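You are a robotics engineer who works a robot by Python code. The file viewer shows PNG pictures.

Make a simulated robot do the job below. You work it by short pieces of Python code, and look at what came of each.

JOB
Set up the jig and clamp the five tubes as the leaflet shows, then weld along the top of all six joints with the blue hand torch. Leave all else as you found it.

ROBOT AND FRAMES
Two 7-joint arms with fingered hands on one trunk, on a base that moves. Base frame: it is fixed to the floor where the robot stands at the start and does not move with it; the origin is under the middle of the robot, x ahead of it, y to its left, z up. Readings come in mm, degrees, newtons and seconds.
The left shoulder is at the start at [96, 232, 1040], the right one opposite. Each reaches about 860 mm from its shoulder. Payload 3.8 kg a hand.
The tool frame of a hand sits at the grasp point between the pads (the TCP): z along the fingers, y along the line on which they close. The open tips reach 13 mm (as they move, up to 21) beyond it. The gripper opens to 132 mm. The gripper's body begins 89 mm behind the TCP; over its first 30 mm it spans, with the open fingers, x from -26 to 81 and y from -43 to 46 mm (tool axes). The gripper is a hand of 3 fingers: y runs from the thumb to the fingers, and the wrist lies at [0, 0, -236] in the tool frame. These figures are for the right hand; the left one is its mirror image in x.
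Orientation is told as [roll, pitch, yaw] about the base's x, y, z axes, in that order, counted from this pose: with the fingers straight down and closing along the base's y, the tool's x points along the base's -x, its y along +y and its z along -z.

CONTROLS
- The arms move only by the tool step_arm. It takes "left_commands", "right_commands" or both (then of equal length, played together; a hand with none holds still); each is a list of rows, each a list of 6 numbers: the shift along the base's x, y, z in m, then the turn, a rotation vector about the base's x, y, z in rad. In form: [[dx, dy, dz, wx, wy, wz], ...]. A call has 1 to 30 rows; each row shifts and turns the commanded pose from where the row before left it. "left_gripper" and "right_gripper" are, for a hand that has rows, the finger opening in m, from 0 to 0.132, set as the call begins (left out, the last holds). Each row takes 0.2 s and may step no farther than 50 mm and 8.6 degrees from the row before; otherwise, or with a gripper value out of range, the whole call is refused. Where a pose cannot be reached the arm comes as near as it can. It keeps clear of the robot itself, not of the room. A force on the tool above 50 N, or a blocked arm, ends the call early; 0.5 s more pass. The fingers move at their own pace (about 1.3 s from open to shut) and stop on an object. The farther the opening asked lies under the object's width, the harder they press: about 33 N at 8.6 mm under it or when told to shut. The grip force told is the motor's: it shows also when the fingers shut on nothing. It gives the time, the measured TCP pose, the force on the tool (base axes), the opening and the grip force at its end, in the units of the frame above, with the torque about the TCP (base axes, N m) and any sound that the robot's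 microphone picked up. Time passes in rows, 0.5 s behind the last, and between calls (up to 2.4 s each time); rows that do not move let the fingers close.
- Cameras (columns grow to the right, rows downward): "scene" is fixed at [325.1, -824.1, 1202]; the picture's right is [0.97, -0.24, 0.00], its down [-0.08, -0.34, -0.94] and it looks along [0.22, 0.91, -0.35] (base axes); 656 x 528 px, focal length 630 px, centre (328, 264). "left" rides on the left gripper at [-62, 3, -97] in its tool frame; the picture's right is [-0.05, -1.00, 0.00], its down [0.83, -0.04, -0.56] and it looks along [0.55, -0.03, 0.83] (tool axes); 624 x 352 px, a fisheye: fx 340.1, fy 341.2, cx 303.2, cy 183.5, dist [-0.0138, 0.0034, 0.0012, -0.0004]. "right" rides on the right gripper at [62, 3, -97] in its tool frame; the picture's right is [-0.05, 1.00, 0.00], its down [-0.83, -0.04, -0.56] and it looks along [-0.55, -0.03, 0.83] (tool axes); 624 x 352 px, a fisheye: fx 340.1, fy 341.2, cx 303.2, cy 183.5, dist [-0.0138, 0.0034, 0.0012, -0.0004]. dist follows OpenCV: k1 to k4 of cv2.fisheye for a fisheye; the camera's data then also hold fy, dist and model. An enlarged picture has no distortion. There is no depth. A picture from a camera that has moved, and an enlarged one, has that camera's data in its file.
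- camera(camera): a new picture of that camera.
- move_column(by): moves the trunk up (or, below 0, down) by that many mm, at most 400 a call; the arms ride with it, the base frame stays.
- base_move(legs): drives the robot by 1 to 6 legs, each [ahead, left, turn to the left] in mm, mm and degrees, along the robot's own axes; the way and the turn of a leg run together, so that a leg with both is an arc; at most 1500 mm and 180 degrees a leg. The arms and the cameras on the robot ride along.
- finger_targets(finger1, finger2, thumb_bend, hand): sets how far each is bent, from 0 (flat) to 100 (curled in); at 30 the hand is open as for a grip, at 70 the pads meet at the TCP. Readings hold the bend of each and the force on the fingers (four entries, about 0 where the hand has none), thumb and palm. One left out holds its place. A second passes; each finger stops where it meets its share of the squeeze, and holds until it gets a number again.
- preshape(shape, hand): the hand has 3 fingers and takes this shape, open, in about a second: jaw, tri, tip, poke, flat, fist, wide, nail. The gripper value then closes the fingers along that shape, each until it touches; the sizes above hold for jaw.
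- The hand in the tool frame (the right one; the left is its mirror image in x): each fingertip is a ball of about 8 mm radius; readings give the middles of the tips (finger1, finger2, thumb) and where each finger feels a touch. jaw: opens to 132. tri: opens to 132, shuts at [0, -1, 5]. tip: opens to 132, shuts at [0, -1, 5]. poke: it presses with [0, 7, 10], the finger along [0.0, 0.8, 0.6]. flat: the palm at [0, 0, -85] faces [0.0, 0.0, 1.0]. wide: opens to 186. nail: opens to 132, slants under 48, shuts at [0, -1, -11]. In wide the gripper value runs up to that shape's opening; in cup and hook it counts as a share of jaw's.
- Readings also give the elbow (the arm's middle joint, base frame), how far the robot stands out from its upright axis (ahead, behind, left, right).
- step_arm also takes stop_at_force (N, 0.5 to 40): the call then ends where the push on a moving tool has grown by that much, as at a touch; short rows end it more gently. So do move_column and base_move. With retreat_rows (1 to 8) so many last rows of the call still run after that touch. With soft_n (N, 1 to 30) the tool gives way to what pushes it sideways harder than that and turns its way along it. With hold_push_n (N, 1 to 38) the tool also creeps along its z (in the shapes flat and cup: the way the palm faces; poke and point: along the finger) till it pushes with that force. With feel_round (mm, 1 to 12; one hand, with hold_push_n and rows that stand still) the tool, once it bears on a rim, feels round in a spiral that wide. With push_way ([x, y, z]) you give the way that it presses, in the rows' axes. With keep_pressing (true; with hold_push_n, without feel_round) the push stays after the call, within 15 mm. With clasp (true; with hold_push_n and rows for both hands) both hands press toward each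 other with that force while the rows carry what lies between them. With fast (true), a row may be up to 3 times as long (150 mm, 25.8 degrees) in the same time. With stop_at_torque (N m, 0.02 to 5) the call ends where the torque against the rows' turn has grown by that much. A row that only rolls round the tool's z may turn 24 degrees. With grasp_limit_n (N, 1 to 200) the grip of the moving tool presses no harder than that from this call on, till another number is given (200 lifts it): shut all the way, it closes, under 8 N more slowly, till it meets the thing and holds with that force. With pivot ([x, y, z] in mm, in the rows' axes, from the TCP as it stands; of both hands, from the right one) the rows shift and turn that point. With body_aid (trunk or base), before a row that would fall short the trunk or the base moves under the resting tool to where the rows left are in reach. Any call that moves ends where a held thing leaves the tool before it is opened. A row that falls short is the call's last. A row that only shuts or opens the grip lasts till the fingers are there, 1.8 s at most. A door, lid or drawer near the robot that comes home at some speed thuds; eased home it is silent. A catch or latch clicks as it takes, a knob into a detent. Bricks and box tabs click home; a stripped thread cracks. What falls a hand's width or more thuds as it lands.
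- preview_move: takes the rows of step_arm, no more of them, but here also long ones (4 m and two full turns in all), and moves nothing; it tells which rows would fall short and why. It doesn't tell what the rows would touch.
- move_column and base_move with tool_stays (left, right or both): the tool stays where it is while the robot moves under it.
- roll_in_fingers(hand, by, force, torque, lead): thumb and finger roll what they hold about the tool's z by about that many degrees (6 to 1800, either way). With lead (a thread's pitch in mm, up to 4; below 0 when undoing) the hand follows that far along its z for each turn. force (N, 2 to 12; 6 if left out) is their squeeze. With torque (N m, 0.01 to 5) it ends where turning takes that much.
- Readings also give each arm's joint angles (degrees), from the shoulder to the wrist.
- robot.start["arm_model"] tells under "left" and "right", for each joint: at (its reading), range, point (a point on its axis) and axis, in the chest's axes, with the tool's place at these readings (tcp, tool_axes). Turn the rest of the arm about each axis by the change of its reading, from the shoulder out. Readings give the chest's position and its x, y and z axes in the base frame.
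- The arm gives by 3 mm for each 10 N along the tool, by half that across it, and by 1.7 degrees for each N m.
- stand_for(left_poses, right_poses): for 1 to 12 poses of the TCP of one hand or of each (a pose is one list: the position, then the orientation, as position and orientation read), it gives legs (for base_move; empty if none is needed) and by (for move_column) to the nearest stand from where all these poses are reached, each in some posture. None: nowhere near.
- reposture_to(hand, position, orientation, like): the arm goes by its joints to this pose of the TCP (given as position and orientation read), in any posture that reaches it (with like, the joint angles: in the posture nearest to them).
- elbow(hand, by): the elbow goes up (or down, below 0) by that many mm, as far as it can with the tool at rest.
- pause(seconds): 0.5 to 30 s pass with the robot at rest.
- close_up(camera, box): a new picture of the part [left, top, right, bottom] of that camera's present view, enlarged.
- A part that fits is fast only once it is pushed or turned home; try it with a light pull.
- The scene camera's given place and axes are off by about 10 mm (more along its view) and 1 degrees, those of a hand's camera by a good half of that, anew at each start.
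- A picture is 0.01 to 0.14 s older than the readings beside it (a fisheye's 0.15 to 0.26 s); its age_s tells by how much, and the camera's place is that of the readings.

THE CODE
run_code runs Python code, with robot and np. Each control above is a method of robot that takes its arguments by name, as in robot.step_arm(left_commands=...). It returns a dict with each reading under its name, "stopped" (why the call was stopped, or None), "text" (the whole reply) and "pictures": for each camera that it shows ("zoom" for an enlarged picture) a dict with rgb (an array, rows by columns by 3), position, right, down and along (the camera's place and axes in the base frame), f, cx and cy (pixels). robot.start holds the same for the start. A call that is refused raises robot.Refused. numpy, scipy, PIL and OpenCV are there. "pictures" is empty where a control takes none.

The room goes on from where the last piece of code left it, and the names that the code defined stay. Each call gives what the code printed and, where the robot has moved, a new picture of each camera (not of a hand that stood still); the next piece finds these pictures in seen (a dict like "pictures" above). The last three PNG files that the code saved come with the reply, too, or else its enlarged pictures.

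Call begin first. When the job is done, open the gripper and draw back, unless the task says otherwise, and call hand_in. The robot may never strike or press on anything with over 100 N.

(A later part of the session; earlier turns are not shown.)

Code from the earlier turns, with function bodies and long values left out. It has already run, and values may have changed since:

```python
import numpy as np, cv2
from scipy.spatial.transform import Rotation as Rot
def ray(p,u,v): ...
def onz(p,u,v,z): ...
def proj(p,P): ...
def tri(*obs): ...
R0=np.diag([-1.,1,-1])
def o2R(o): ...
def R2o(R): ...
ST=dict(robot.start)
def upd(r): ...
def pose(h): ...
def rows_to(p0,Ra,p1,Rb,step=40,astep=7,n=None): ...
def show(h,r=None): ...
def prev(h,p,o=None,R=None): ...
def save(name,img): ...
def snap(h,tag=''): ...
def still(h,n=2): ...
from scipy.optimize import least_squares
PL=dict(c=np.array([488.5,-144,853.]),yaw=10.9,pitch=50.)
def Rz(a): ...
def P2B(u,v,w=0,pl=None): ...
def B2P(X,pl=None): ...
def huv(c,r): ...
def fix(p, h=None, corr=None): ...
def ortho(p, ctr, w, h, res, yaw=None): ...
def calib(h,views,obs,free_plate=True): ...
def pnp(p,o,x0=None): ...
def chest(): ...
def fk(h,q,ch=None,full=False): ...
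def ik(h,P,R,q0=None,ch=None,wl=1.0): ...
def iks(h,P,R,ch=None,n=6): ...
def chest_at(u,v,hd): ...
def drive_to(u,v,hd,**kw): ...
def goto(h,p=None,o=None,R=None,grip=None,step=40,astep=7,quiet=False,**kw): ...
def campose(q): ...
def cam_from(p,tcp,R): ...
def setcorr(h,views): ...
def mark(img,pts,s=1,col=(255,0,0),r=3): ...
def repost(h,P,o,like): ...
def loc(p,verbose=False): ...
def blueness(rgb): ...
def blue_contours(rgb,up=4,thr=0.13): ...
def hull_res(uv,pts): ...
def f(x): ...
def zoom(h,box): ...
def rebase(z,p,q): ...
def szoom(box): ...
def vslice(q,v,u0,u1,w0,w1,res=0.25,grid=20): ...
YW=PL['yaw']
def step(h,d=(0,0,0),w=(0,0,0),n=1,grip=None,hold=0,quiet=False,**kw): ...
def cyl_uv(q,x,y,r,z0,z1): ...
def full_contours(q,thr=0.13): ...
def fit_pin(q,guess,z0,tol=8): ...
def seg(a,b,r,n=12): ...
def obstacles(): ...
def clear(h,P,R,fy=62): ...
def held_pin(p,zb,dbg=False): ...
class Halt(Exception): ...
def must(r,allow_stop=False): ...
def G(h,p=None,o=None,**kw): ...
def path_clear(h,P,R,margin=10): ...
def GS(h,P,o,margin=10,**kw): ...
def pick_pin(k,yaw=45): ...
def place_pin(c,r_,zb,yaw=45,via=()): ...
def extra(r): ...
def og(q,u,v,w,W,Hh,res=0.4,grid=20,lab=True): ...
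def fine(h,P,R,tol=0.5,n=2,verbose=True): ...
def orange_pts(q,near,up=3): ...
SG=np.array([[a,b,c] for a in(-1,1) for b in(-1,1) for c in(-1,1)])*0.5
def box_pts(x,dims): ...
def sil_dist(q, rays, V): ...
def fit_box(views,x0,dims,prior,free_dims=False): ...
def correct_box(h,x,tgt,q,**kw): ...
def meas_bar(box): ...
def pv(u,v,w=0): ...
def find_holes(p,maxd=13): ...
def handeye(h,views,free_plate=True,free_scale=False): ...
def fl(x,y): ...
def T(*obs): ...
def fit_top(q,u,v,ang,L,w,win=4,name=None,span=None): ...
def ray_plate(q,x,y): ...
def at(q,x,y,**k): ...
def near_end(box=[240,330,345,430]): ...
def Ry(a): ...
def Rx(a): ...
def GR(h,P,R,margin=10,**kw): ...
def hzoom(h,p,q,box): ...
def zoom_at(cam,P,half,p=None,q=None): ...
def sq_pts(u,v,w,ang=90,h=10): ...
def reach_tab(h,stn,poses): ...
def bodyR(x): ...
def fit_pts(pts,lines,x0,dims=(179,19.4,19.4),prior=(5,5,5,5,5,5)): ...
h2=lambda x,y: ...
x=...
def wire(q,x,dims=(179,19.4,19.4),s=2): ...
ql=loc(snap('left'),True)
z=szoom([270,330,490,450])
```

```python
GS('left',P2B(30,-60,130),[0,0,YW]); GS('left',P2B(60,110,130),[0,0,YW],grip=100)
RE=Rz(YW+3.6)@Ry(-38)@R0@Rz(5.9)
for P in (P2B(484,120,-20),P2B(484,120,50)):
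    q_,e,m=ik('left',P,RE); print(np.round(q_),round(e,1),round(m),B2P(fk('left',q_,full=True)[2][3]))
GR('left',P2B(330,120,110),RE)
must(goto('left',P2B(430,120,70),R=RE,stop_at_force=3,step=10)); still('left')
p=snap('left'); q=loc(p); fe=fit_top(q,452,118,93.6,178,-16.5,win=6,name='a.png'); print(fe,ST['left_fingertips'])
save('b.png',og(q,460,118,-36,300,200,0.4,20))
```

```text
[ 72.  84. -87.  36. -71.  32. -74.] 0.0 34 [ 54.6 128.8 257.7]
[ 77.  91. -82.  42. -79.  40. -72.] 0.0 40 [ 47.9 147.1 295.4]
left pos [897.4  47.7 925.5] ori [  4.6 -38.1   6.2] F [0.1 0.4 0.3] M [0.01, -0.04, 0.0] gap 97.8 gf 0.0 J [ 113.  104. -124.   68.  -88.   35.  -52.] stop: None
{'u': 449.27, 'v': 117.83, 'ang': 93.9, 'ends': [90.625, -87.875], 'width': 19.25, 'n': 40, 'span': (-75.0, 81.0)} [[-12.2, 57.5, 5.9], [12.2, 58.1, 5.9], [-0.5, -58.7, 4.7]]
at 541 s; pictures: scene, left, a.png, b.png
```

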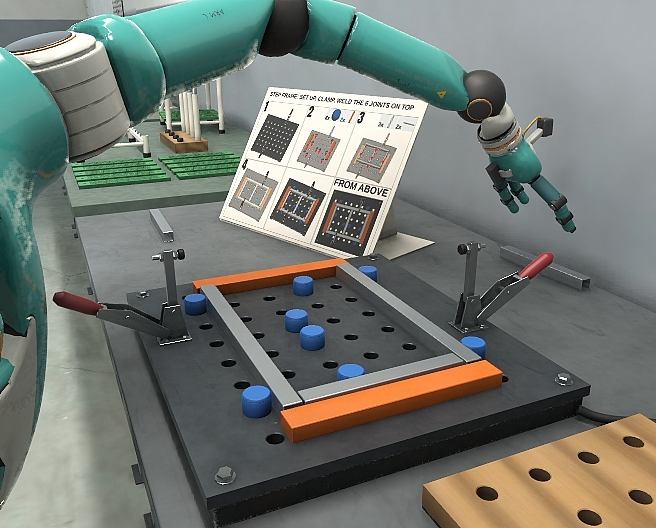

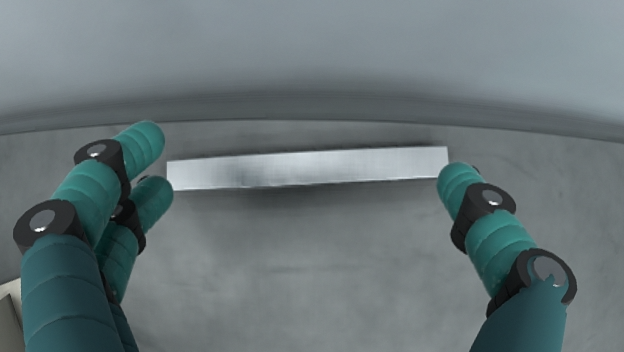

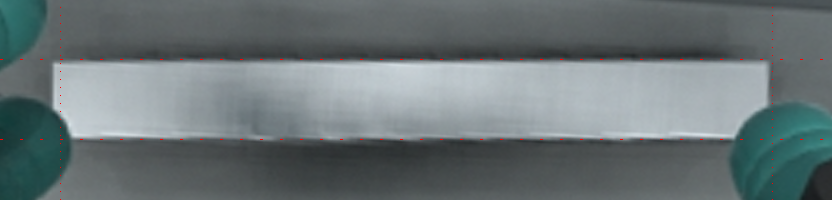

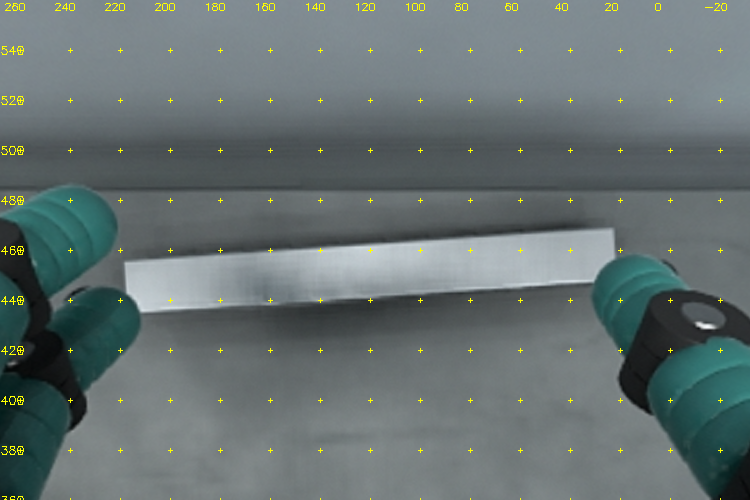

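```python
r=upd(robot.finger_targets(finger1=100,hand='left')); print(ST['left_fingertips'],ST['left_bend'])
tp=np.array(ST['left_fingertips']); mid=(tp[1]+tp[2])/2
RE=Rz(YW+3.9)@Ry(-38)@R0@Rz(5.9)
tgt=P2B(479,121,-23)-RE@mid
must(goto('left',tgt+[0,0,32],R=RE,stop_at_force=2.5,step=8)); still('left')
p=snap('left'); q=loc(p); fe=fit_top(q,449.3,119.2,93.9,178,-16.5,win=4); print(fe)
print([B2P(q['tcp']+q['R']@t) for t in np.array(ST['left_fingertips'])])
z=szoom([470,190,620,310]); save('b.png',z['rgb'])
```

```text
[[-11.8, 49.0, 7.0], [12.2, 58.1, 5.9], [-0.5, -58.7, 4.7]] [45.0, 40.0, 41.0]
left pos [945.7  60.  871.1] ori [  4.7 -37.5   6.2] F [-0.2 -0.1 -0.6] M [0.0, 0.01, 0.05] gap 67.5 gf 0.0 J [  91.   88. -116.   43.  -58.   30.  -75.] stop: None
{'u': 450.26, 'v': 119.27, 'ang': 93.94, 'ends': [None, None], 'width': 19.25, 'n': 32, 'span': (-63.0, 65.0)}
[array([494. , 136.9,  21.2]), array([476.6, 180. ,   8. ]), array([483.9,  62.7,   9. ])]
at 546 s; pictures: scene, left, b.png
```

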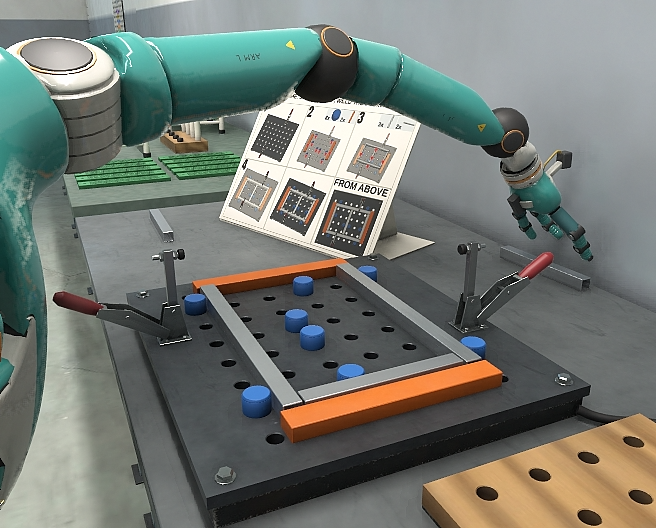

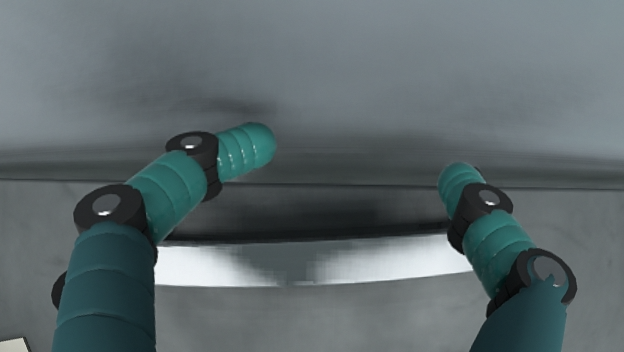

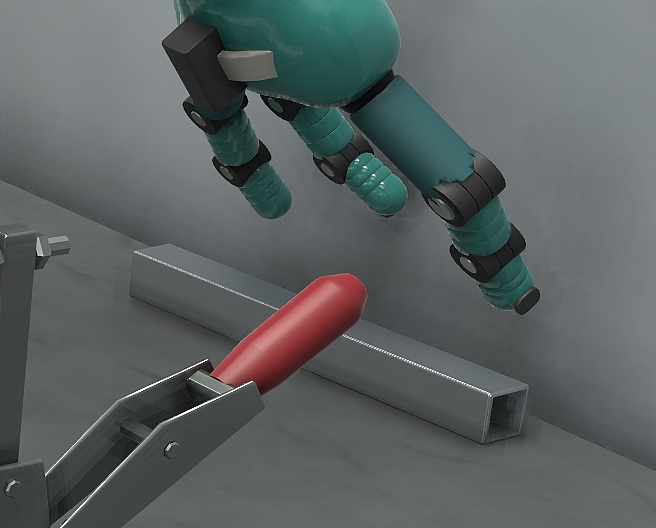

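```python
upd(robot.pause(seconds=2.5)); print(ST['left_fingertips'],ST['left_bend'])
r=must(step('left',[0,0,-31.5],n=10,stop_at_force=2.5),True); print(ST.get('left_touch'))
P,R=pose('left'); print([B2P(P+R@t) for t in np.array(ST['left_fingertips'])])
z=szoom([470,190,620,310]); save('b.png',z['rgb'])
```

```text
[[-12.1, -0.2, -1.1], [12.2, 58.1, 5.9], [-0.5, -58.7, 4.7]] [75.0, 40.0, 42.0]
left pos [944.   58.8 841.4] ori [  4.8 -37.6   6.2] F [ 0.5 -0.3  0.6] M [0.02, -0.01, -0.01] gap 34.8 gf 0.1 J [  85.   85. -114.   40.  -55.   27.  -76.] stop: None
[None, None, [-5.0, -26.3, 13.8]]
[array([484.3, 107.4,  -0.7]), array([474.6, 179.2, -21.7]), array([482. ,  62. , -20.7])]
at 551 s; pictures: scene, left, b.png
```

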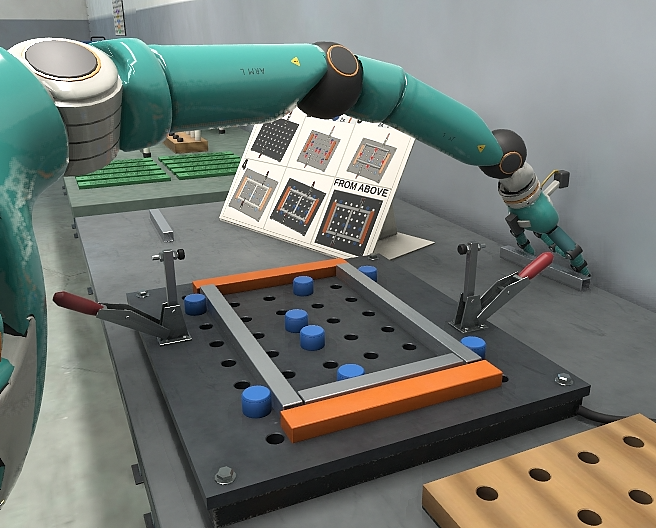

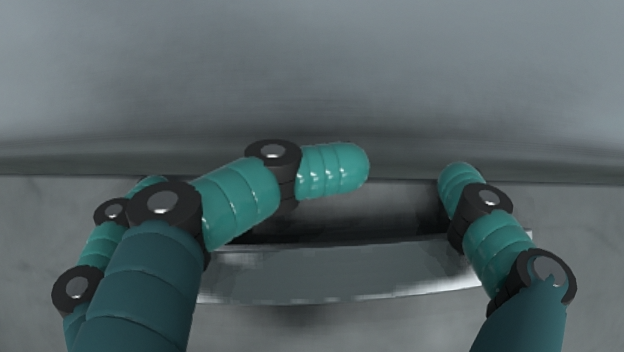

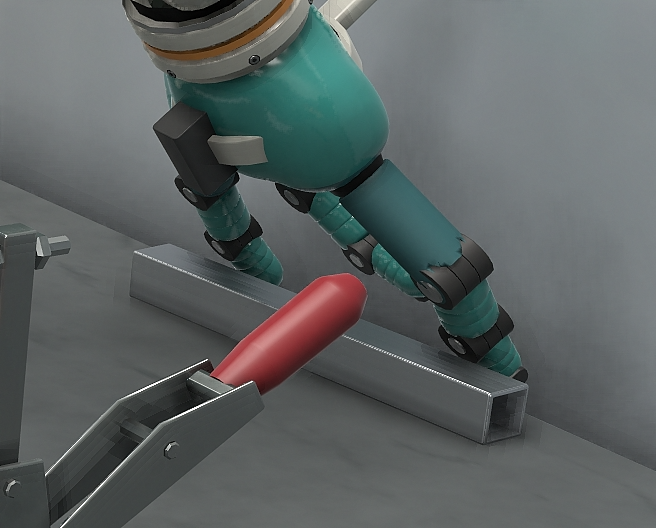

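```python
must(step('left',pv(-6,0,-2.5),n=3,stop_at_force=4))
must(step('left',pv(-40,0,0),n=8,stop_at_force=5))
must(step('left',pv(-125,0,0),pv(0,0,-3.9),n=25,stop_at_force=5))
step('left',pv(8,0,50),n=4)
P,R=pose('left'); print([B2P(P+R@t) for t in np.array(ST['left_fingertips'])])
```

```text
left pos [937.1  58.5 837.5] ori [  4.5 -37.7   6.6] F [ 0.1 -0.5  2. ] M [-0.05, 0.02, 0.02] gap 30.7 gf 0.8 J [  86.   87. -116.   44.  -57.   25.  -73.] stop: None
left pos [898.4  50.3 838. ] ori [  4.4 -37.7   6.7] F [0.6 0.3 3.3] M [-0.12, 0.05, 0.04] gap 30.2 gf 1.8 J [  98.   96. -126.   63.  -81.   21.  -48.] stop: None
left pos [878.4  48.7 837.8] ori [  4.3 -37.7   6.1] F [-0.2 -0.6 -0.2] M [0.01, 0.02, 0.01] gap 30.5 gf 0.1 J [ 102.  100. -128.   71.  -94.   22.  -38.] stop: stopped in row 6 (left hand): the held thing left the tool; the commanded pose is now the measured one
Traceback (most recent call last):
  File "code82", line 4, in <module>
    must(step('left',pv(-125,0,0),pv(0,0,-3.9),n=25,stop_at_force=5))
    ~~~~^^^^^^^^^^^^^^^^^^^^^^^^^^^^^^^^^^^^^^^^^^^^^^^^^^^^^^^^^^^^^
  File "code33", line 4, in must
    if r.get('short') or (r['stopped'] and not allow_stop): raise Halt(str(r['stopped']))
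                                                            ^^^^^^^^^^^^^^^^^^^^^^^^^^^^^
Halt: stopped in row 6 (left hand): the held thing left the tool; the commanded pose is now the measured one
at 556 s; pictures: scene, left
```

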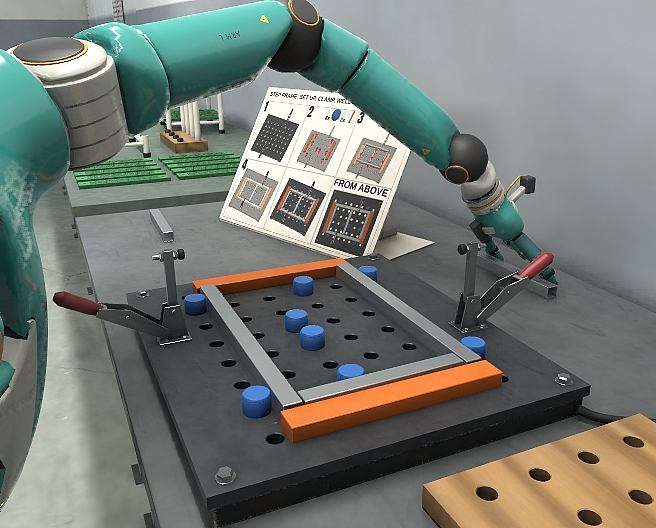

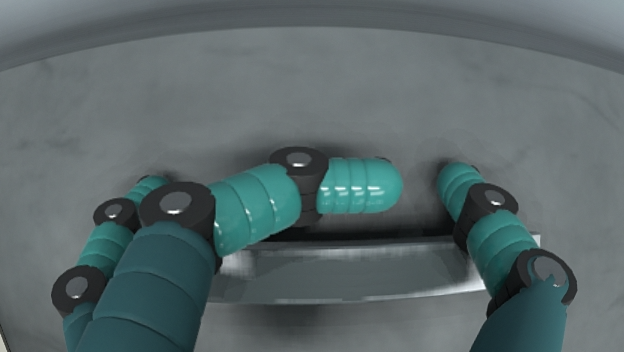

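```python
for i in range(6):
    rem=B2P(pose('left')[0])[0]-310
    if rem<6: break
    r=step('left',pv(-rem,0,0),n=int(rem/5)+1,stop_at_force=6)
    if r['stopped'] and 'left the tool' not in r['stopped']: raise Halt(r['stopped'])
step('left',pv(10,0,50),n=4)
r=upd(robot.preshape(shape='jaw',hand='left')); print(ST['left_bend'])
o=[0,0,YW-88]
GS('left',P2B(280,105,80),o,grip=40); still('left',6); show('left')
q=loc(snap('left'),True); save('a.png',og(q,280,118,-16.5,260,120,0.3,20))
```

```text
left pos [777.2  28.4 838.7] ori [  4.3 -37.7   6.1] F [ 0.1 -0.8  1.1] M [-0.02, 0.04, 0.01] gap 30.8 gf 1.1 J [ 104.  116. -124.  101. -130.   33.   -9.] stop: None
left pos [780.5  29.4 849.2] ori [  4.4 -37.6   6.1] F [-0.2 -0.7 -0.2] M [0.0, 0.05, 0.01] gap 30.6 gf 0.1 J [ 104.  118. -121.  101. -127.   34.  -13.] stop: stopped in row 3 (left hand): the held thing left the tool; the commanded pose is now the measured one
[31.0, 31.0, 32.0]
left pos [748.2   7.  935.5] ori [ -0.2   0.  -77.8] F [ 0.2  0.  -0.5] M [0.01, 0.01, -0.01] gap 40.7 gf 0.1 J [ 106.  109. -102.   72.  -69.   80. -151.] stop: None
loc 3 [0.4, 0.17, 0.7, 0.03, 0.05, -0.01] 0.03
at 567 s; pictures: scene, left, a.png
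```

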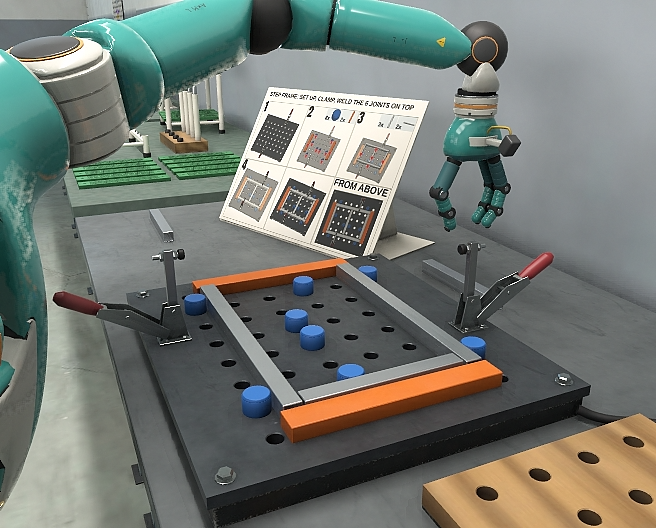

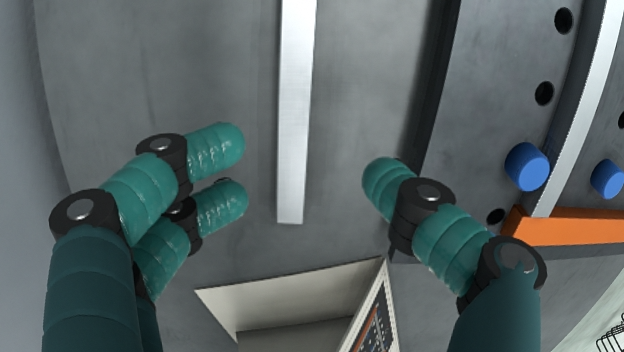

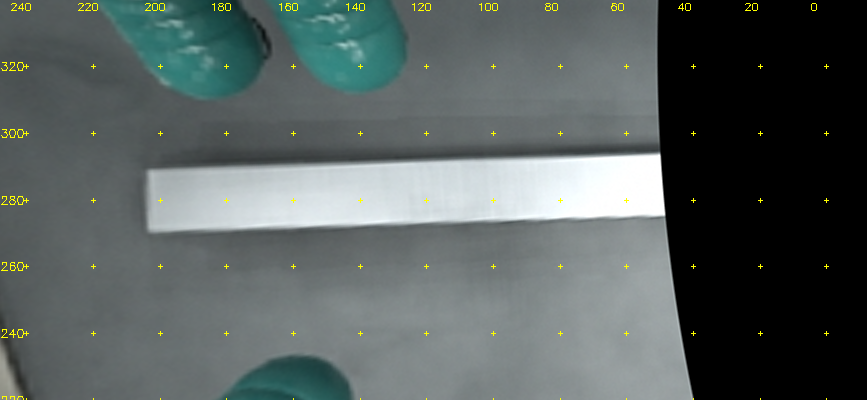

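```python
fe=fit_top(q,282.8,115,91.8,178.4,-16.5); print(fe)
ang=fe['ang']; ax=np.array([np.cos(np.radians(ang)),np.sin(np.radians(ang))]); c=np.array([fe['u'],fe['v']])+ax*(fe['ends'][0]-89.2)
gp=c-18*ax; o=[0,0,YW+ang-180]
GS('left',P2B(*gp,15),o,step=20); still('left')
q=loc(snap('left'),True); fe=fit_top(q,*c,ang,178.4,-16.5); t=B2P(q['tcp']); print(fe,t)
gp=np.array([fe['u'],fe['v']])-18*ax
must(step('left',pv(gp[0]-t[0],0,-33),n=8,stop_at_force=4))
step('left',n=1,grip=0,hold=2,grasp_limit_n=30); print(ST['left_fingertips'],B2P(pose('left')[0]))
must(step('left',[0,0,20],n=3,hold=3)); print(ST['left_mean force'])
G('left',P2B(270,100,70),o,step=20)
GS('left',P2B(60,100,75),o,step=20)
GS('left',P2B(20,50,75),[0,0,YW],step=20,astep=6)
G('left',P2B(18,0,48),[0,0,YW],step=10); still('left'); show('left')
ql=loc(snap('left'),True); t=B2P(ql['tcp']); print(t,R2o(ql['R']))
z=szoom([230,265,430,365]); save('b.png',cv2.resize(z['rgb'],None,fx=2,fy=2,interpolation=cv2.INTER_CUBIC))
save('a.png',cv2.resize(ql['rgb'],None,fx=2,fy=2,interpolation=cv2.INTER_CUBIC))
```

```text
{'u': 282.54, 'v': 114.99, 'ang': 91.78, 'ends': [89.125, None], 'width': 18.75, 'n': 37, 'span': (-63.2, 80.8)}
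loc 1 [0.0, 0.0, 0.0, 0.0, 0.0, 0.0] None
{'u': 281.54, 'v': 114.88, 'ang': 91.73, 'ends': [90.625, None], 'width': 19.0, 'n': 39, 'span': (-71.2, 80.8)} [283.1  97.4  16.6]
left pos [754.1   0.6 836.9] ori [  0.1  -0.1 -78.3] F [ 0.4 -0.3  0.7] M [0.02, -0.03, -0.01] gap 40.7 gf 0.1 J [  98.  102. -113.   70.  -60.   62. -155.] stop: None
left pos [754.2   0.9 836.8] ori [  0.2  -0.1 -78.2] F [ 0.8 -0.3  0.6] M [-0.02, 0.0, -0.05] gap 16.4 gf 30.5 J [  98.  102. -113.   70.  -60.   62. -155.] stop: None
[[-11.8, 17.2, 4.9], [11.4, 17.1, 5.1], [-0.1, -13.6, 3.0]] [282.7  96.5 -18. ]
left pos [754.1   3.1 857.9] ori [  0.1  -0.2 -78.2] F [ 0.1  0.3 -0.6] M [-0.03, 0.0, 0.01] gap 16.5 gf 30.3 J [ 100.  103. -111.   70.  -62.   66. -154.] stop: None
[-0.22, 0.25, -1.42]
left pos [ 512.3 -138.8  900.2] ori [-0.2  0.1  9.9] F [ 0.   0.  -1.7] M [-0.05, -0.01, -0.02] gap 15.6 gf 29.7 J [106. 126. -98. 139. -84.  72. -12.] stop: None
loc 8 [0.11, 0.88, 0.59, 0.07, -0.07, -0.02] 0.18
[20.4  2.  46. ] [-0.1  0.   9.9]
at 584 s; pictures: scene, left, b.png, a.png
```

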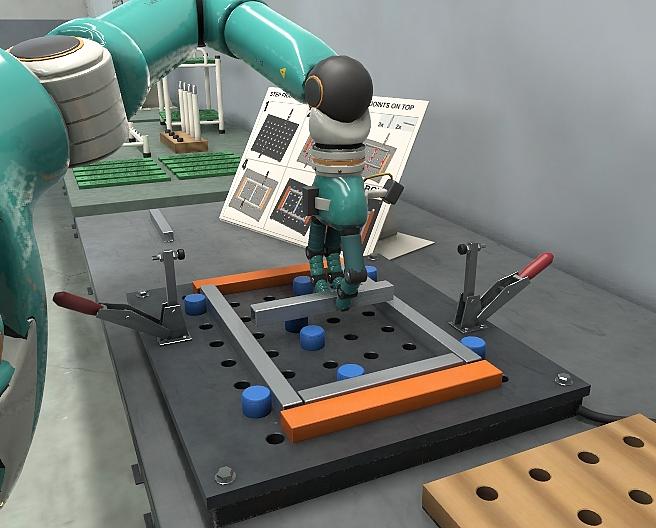

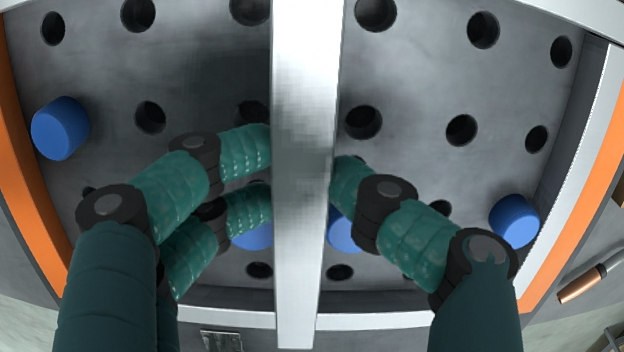

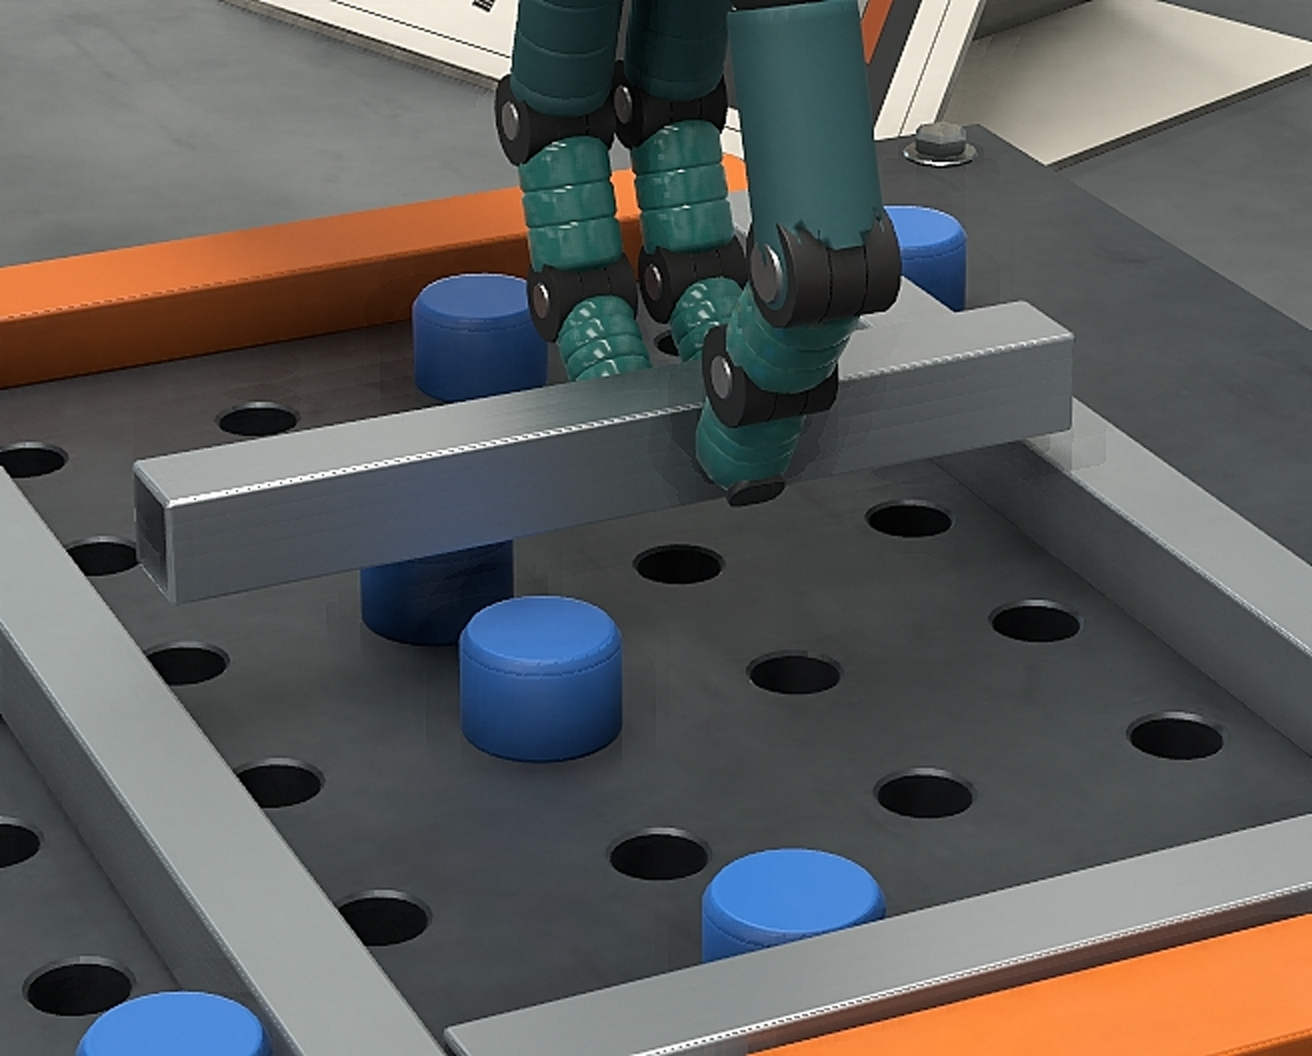

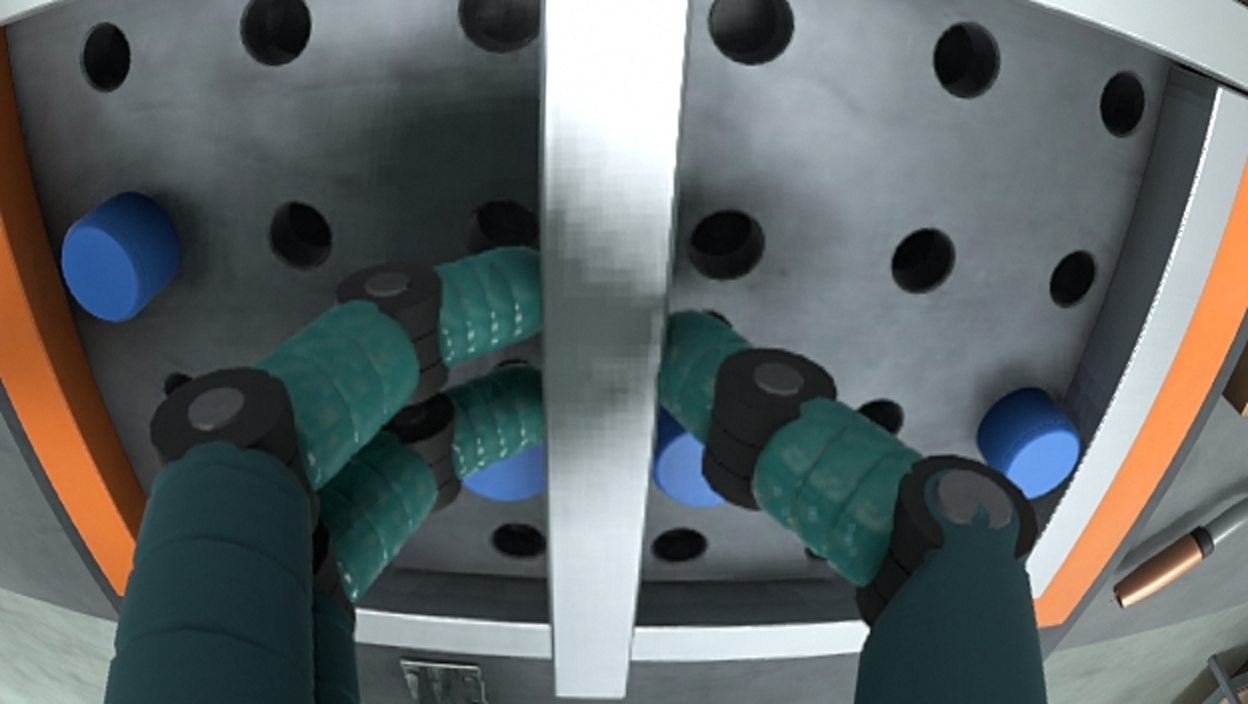

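```python
SD=(178.4,19.4,19.4)
x=fit_pts([(z,(-1,1,1),h2(135,463)),(z,(-1,-1,1),h2(171,503)),(z,(1,-1,1),h2(1074,336)),(z,(1,1,1),h2(1023,300)),(z,(-1,-1,-1),h2(176,603)),(z,(1,-1,-1),h2(1072,428)),(z,(-1,1,-1),h2(139,560)),(ql,(-1,1,1),h2(556,696)),(ql,(-1,-1,1),h2(625,698))],
 [(ql,(1,1),h2(545,4)),(ql,(-1,1),h2(688,4))],[2,2,37,0,0,0],SD)
correct_box('left',x,[0.3,0,33,0,0,0],ql)
r=step('left',[0,0,-27],n=15,stop_at_force=3)
still('left',3); show('left'); print(ST['left_mean force'],ST.get('left_touch'))
ql=loc(snap('left'),True); print(B2P(ql['tcp']))
z=szoom([230,275,430,375]); save('b.png',cv2.resize(z['rgb'],None,fx=2,fy=2,interpolation=cv2.INTER_CUBIC))
```

```text
pose [3.81, 2.56, 38.34, -0.05, 0.16, 0.57] rms 0.79
left pos [ 508.7 -143.5  873.8] ori [0.2 0.  9.4] F [0.  0.3 1.4] M [-0.01, -0.01, 0.0] gap 15.5 gf 30.2 J [ 105.  123. -103.  139.  -90.   68.   -9.] stop: stopped in row 15 (left hand): the force on the tool changed by as much as was asked; the commanded pose now lies on the row's line, as far along as the tool got
left pos [ 508.7 -143.5  873.8] ori [0.2 0.  9.4] F [-0.1 -0.2  0.5] M [-0.02, 0.0, 0.0] gap 15.5 gf 30.3 J [ 105.  123. -103.  139.  -90.   68.   -9.] stop: None
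[0.09, 0.19, 0.92] [[-11.8, 11.3, 5.6], [11.0, 11.2, 3.8], [-0.4, -8.0, 3.5]]
loc 8 [0.04, 1.42, -0.69, 0.15, -0.21, 0.03] 0.22
[16.  -1.4 18.3]
at 589 s; pictures: scene, left, b.png
```

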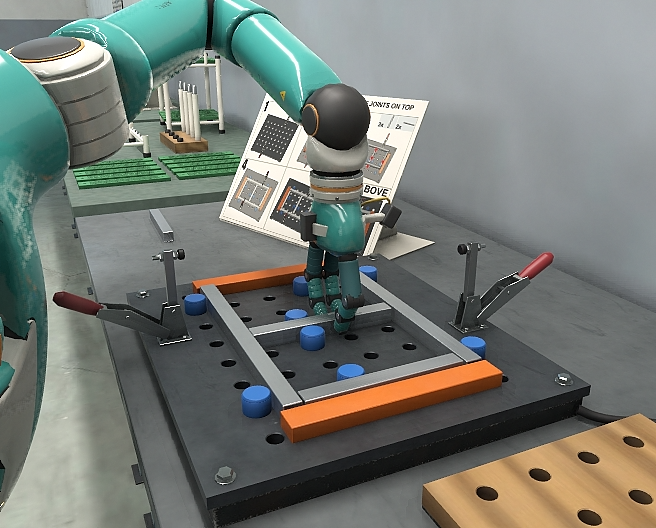

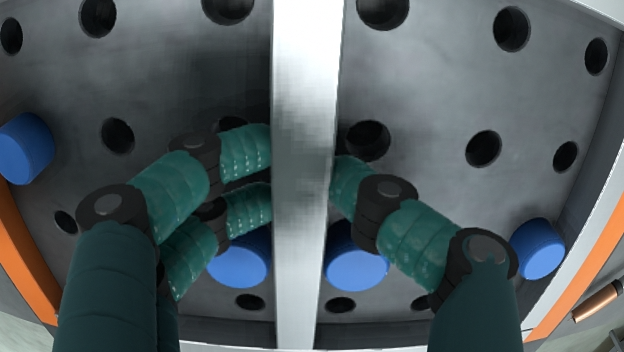

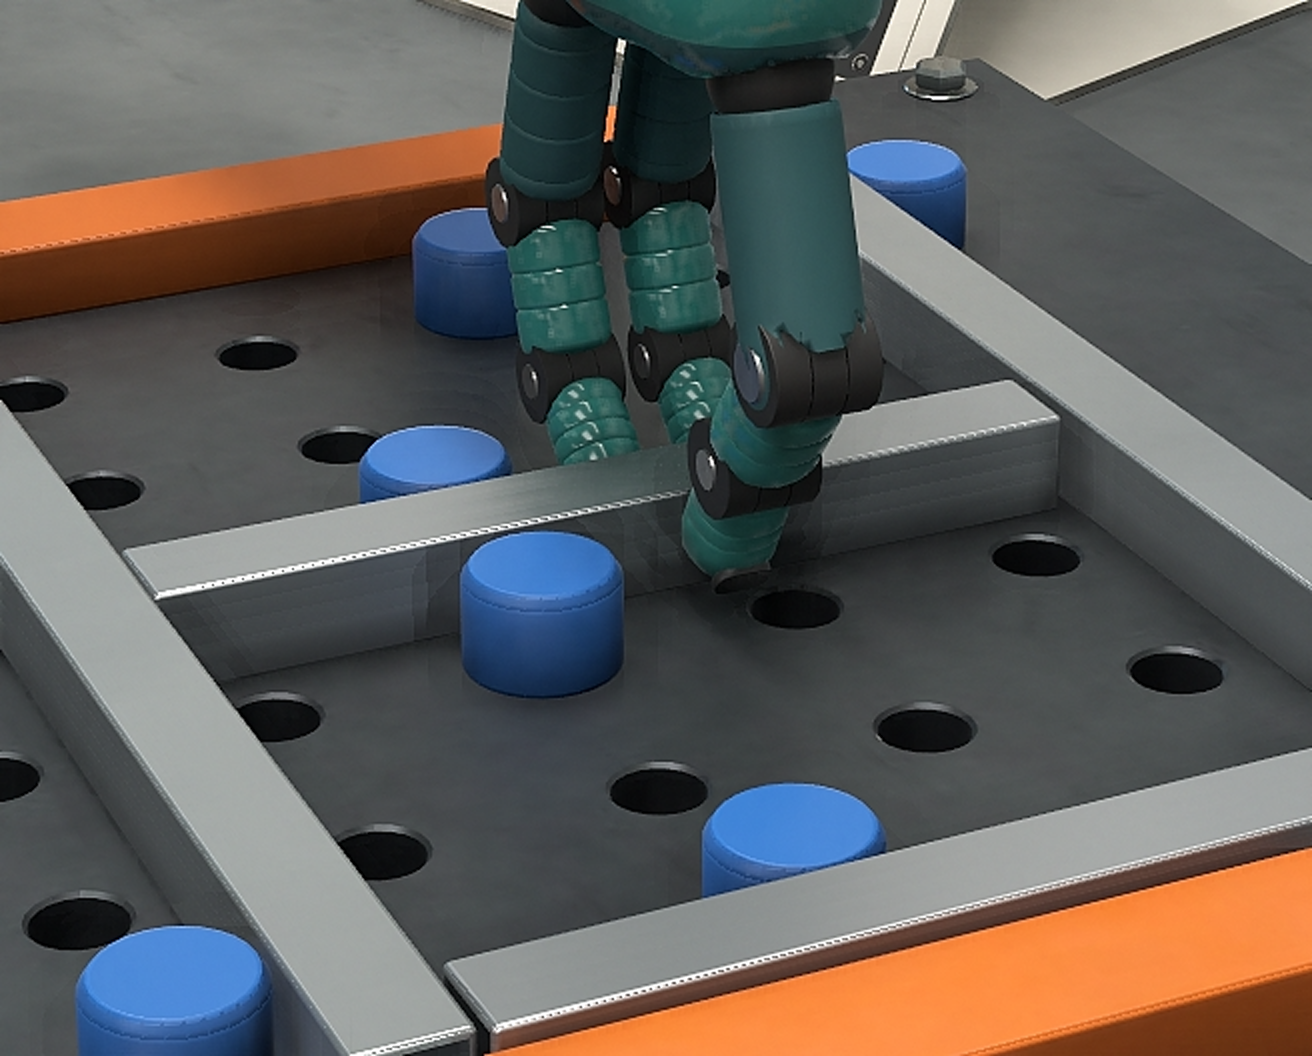

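```python
step('left',n=1,hold=3,grip=30,quiet=True)
step('left',[0,0,40],n=4,quiet=True)
GS('left',P2B(30,-20,200),[0,0,YW],grip=40)
r=upd(robot.base_move(legs=[[0.,0.,45.]])); print(r['stopped'])
drive_to(-490,200,0); print(B2P(pose('left')[0]),B2P(pose('right')[0]))
o=[0,0,YW+88.7]
G('left',P2B(-82,629,130),o); G('left',P2B(-82,629,15),o,step=25); still('left'); show('left')
q=loc(snap('left'),True); fb=fit_top(q,-81.5,631.5,88.7,178.4,-16.5,name='a.png'); t=B2P(q['tcp']); print(fb,t)
```

```text
None
[[-24.271725802280795, 288.36552845291243, 0.0], [0.0, 0.0, 0.9558506140514602]] None [-22.8, -31.0, 9.9] [0.2, -25.7, 1124.7]
[-180.9  601.4  202.1] [-117.7 -188.2  227.8]
left pos [303.2 460.  866.9] ori [ 0.  -0.1 98.6] F [ 0.4 -0.5  0. ] M [-0.01, 0.01, 0.01] gap 40.1 gf 0.2 J [ 94. 104. -88. 114. -82.  69.  29.] stop: None
loc 0 [0.0, 0.0, 0.0, 0.0, 0.0, 0.0] None
{'u': -81.69, 'v': 631.5, 'ang': 88.36, 'ends': [None, -90.375], 'width': 18.75, 'n': 34, 'span': (-83.2, 48.8)} [-81.2 627.3  12.1]
at 603 s; pictures: scene, right, left, a.png
```

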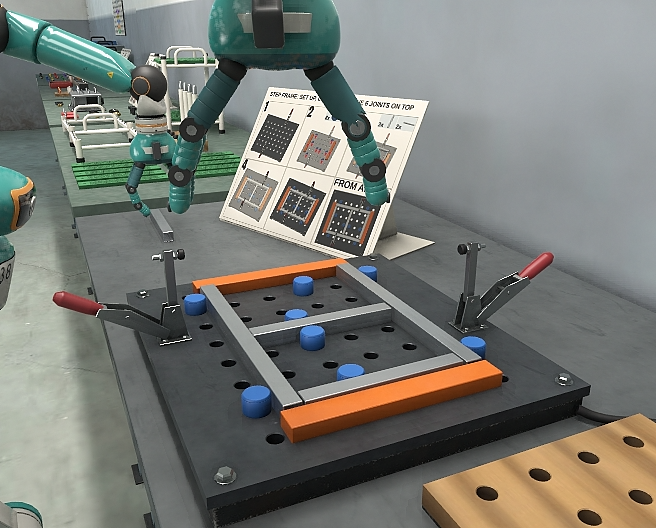

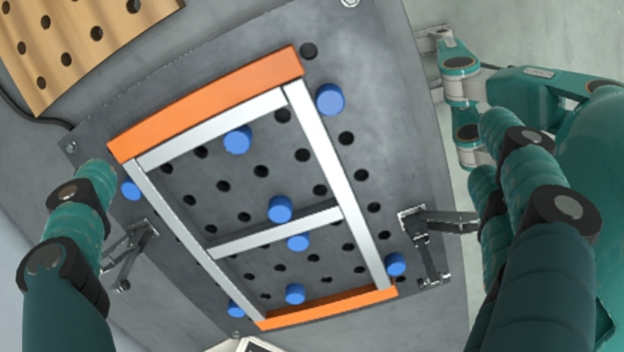

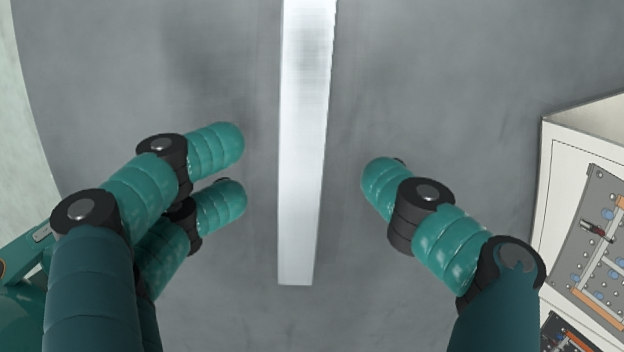

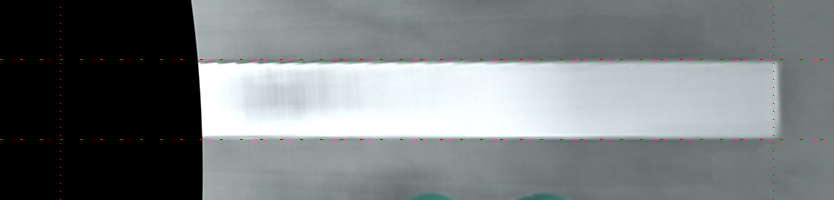

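```python
must(step('left',pv(-0.3,0,-29.5),[0,0,-0.2],n=8,stop_at_force=4))
step('left',n=1,grip=0,hold=2,grasp_limit_n=30); print(ST['left_fingertips'],B2P(pose('left')[0]))
must(step('left',[0,0,20],n=3,hold=3)); print(ST['left_mean force'])
G('left',P2B(-82,600,80),o,step=20)
GS('left',P2B(-50,330,80),[0,0,YW],step=20,astep=6)
GS('left',P2B(-3,150,75),[0,0,YW],step=20)
G('left',P2B(-3,150,48),[0,0,YW],step=10); still('left'); show('left')
ql=loc(snap('left'),True); t=B2P(ql['tcp']); print(t,R2o(ql['R']))
z=szoom([190,225,370,315]); save('b.png',cv2.resize(z['rgb'],None,fx=2,fy=2,interpolation=cv2.INTER_CUBIC))
save('a.png',cv2.resize(ql['rgb'],None,fx=2,fy=2,interpolation=cv2.INTER_CUBIC))
```

```text
left pos [302.2 459.3 838.8] ori [-0.1  0.4 98.6] F [1.1 0.1 0.5] M [0.02, -0.01, -0.01] gap 40.1 gf 0.1 J [ 94. 102. -94. 113. -84.  64.  29.] stop: None
left pos [302.6 459.4 838.5] ori [-0.1  0.4 98.6] F [-0.1  0.4 -0.5] M [0.0, 0.02, -0.01] gap 15.9 gf 30.4 J [ 94. 102. -94. 113. -84.  64.  29.] stop: None
[[-11.9, 15.9, 5.2], [12.2, 15.6, 4.9], [-0.3, -15.2, 3.8]] [-81.9 626.8 -16.3]
left pos [302.1 459.6 858.3] ori [-0.1  0.4 98.6] F [ 0.2 -0.7 -1.1] M [0.0, -0.01, 0.0] gap 15.5 gf 29.4 J [ 95. 103. -92. 114. -83.  67.  28.] stop: None
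[0.03, -0.02, -1.64]
left pos [463.9   3.5 903.4] ori [ 0.   0.  10.2] F [ 0.4 -1.  -1.3] M [0.01, 0.05, 0.01] gap 15.4 gf 29.3 J [115.  29. -83.  82. -82.  83. -13.] stop: None
loc 6 [0.44, 1.31, -0.95, -0.01, -0.0, -0.07] 0.11
[ -2.1 151.   47.6] [-0.  -0.  10.1]
at 617 s; pictures: scene, left, b.png, a.png
```

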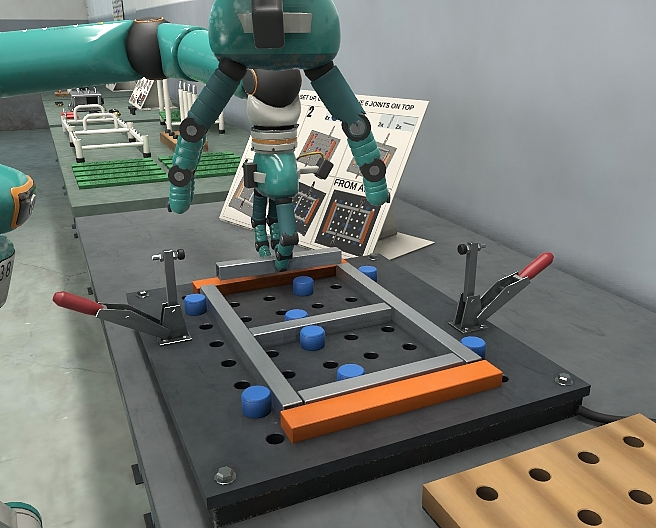

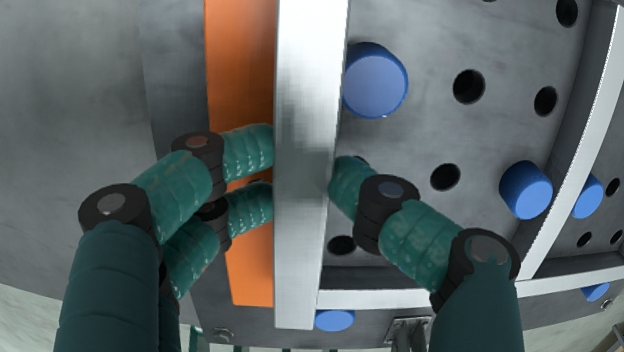

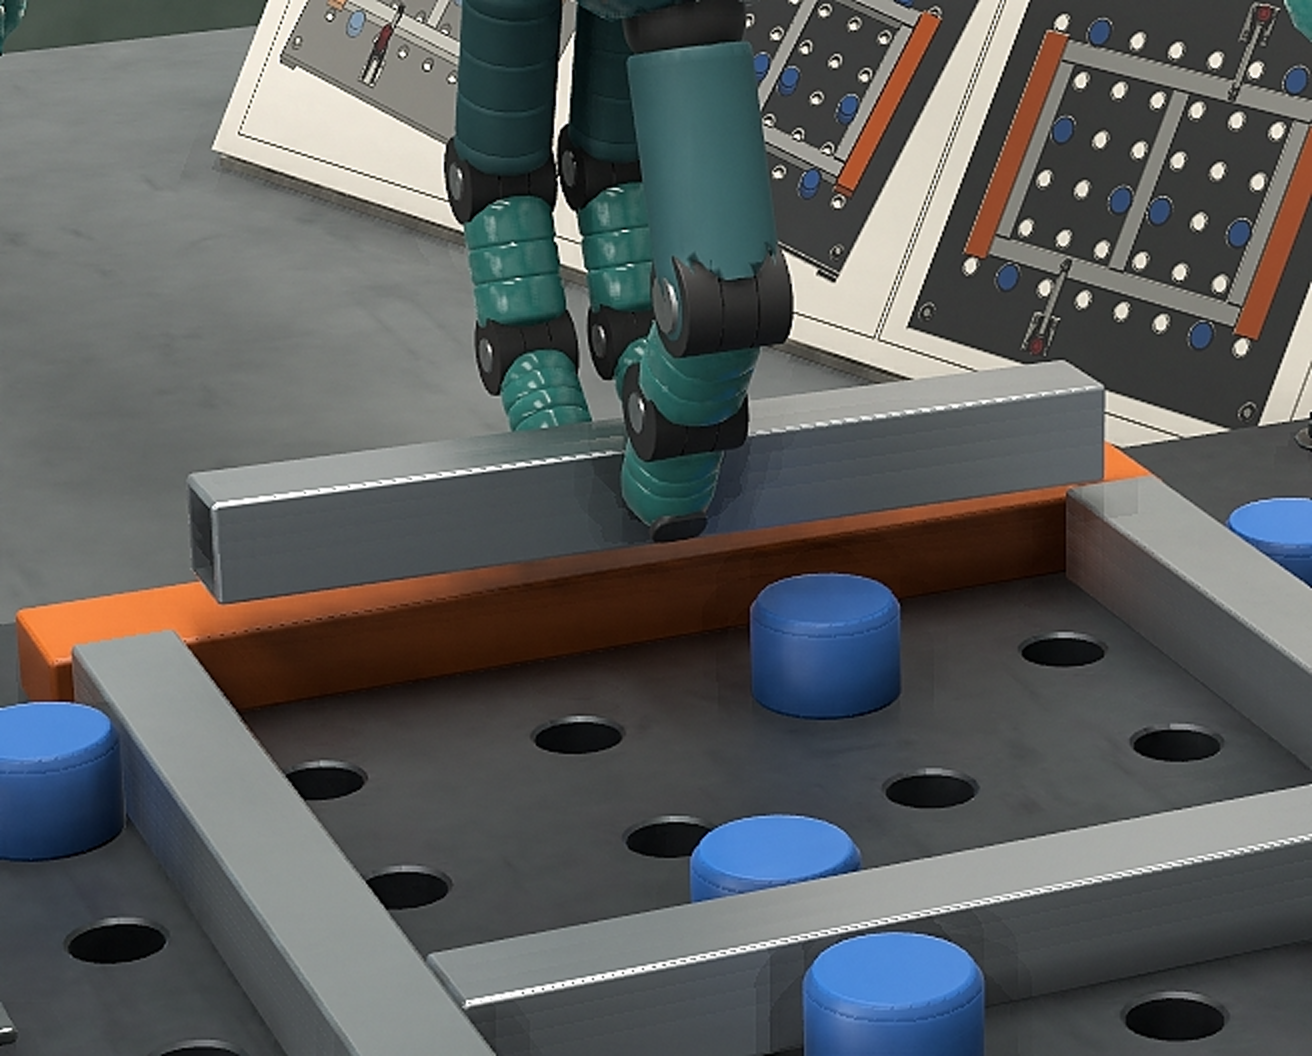

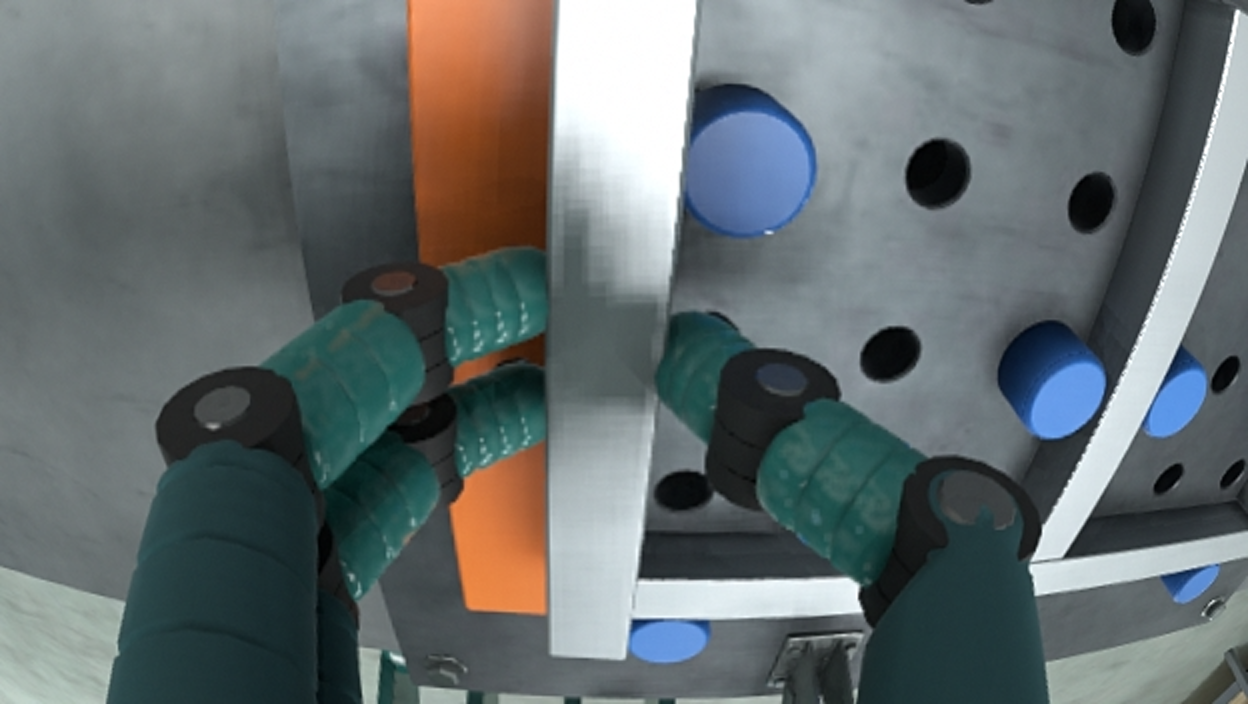

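```python
x=fit_pts([(z,(-1,1,1),h2(189,476)),(z,(-1,-1,1),h2(215,505)),(z,(1,-1,1),h2(1103,385)),(z,(1,1,1),h2(1062,360)),(z,(-1,-1,-1),h2(220,604)),(z,(1,-1,-1),h2(1104,479)),(z,(-1,1,-1),h2(193,571)),(ql,(-1,1,1),h2(550,655)),(ql,(-1,-1,1),h2(626,659))],
 [(ql,(1,1),h2(558,4)),(ql,(-1,1),h2(699,4))],[1,151,38,0,0,0],SD)
correct_box('left',x,[0.5,149.9,33,0,0,0],ql)
r=step('left',[0,0,-16],n=12,stop_at_force=2.5)
still('left',3); show('left'); print(ST['left_mean force'],ST.get('left_touch'))
ql=loc(snap('left'),True); print(B2P(ql['tcp']))
z=szoom([190,225,370,315]); save('b.png',cv2.resize(z['rgb'],None,fx=2,fy=2,interpolation=cv2.INTER_CUBIC))
```

```text
pose [2.91, 150.8, 38.8, -1.7, 0.96, -0.21] rms 0.72
left pos [462.9   0.6 886.7] ori [ 1.5 -0.5 10.1] F [ 0.5 -0.3 -0.1] M [0.04, 0.03, 0.02] gap 15.6 gf 30.2 J [115.  28. -86.  82. -83.  81. -12.] stop: stopped in row 9 (left hand): the force on the tool changed by as much as was asked; the commanded pose now lies on the row's line, as far along as the tool got
left pos [462.9   0.6 886.7] ori [ 1.5 -0.5 10. ] F [ 0.6 -0.1  0. ] M [0.04, 0.03, 0.02] gap 15.6 gf 30.3 J [115.  28. -86.  82. -83.  81. -12.] stop: None
[0.02, 0.31, 0.44] [[-10.8, 10.1, 5.0], [13.0, 10.7, 5.0], [0.1, -10.1, 3.9]]
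loc 1 [0.0, 0.0, 0.0, 0.0, 0.0, 0.0] None
[ -4.2 147.1  31.9]
at 621 s; pictures: scene, left, b.png
```

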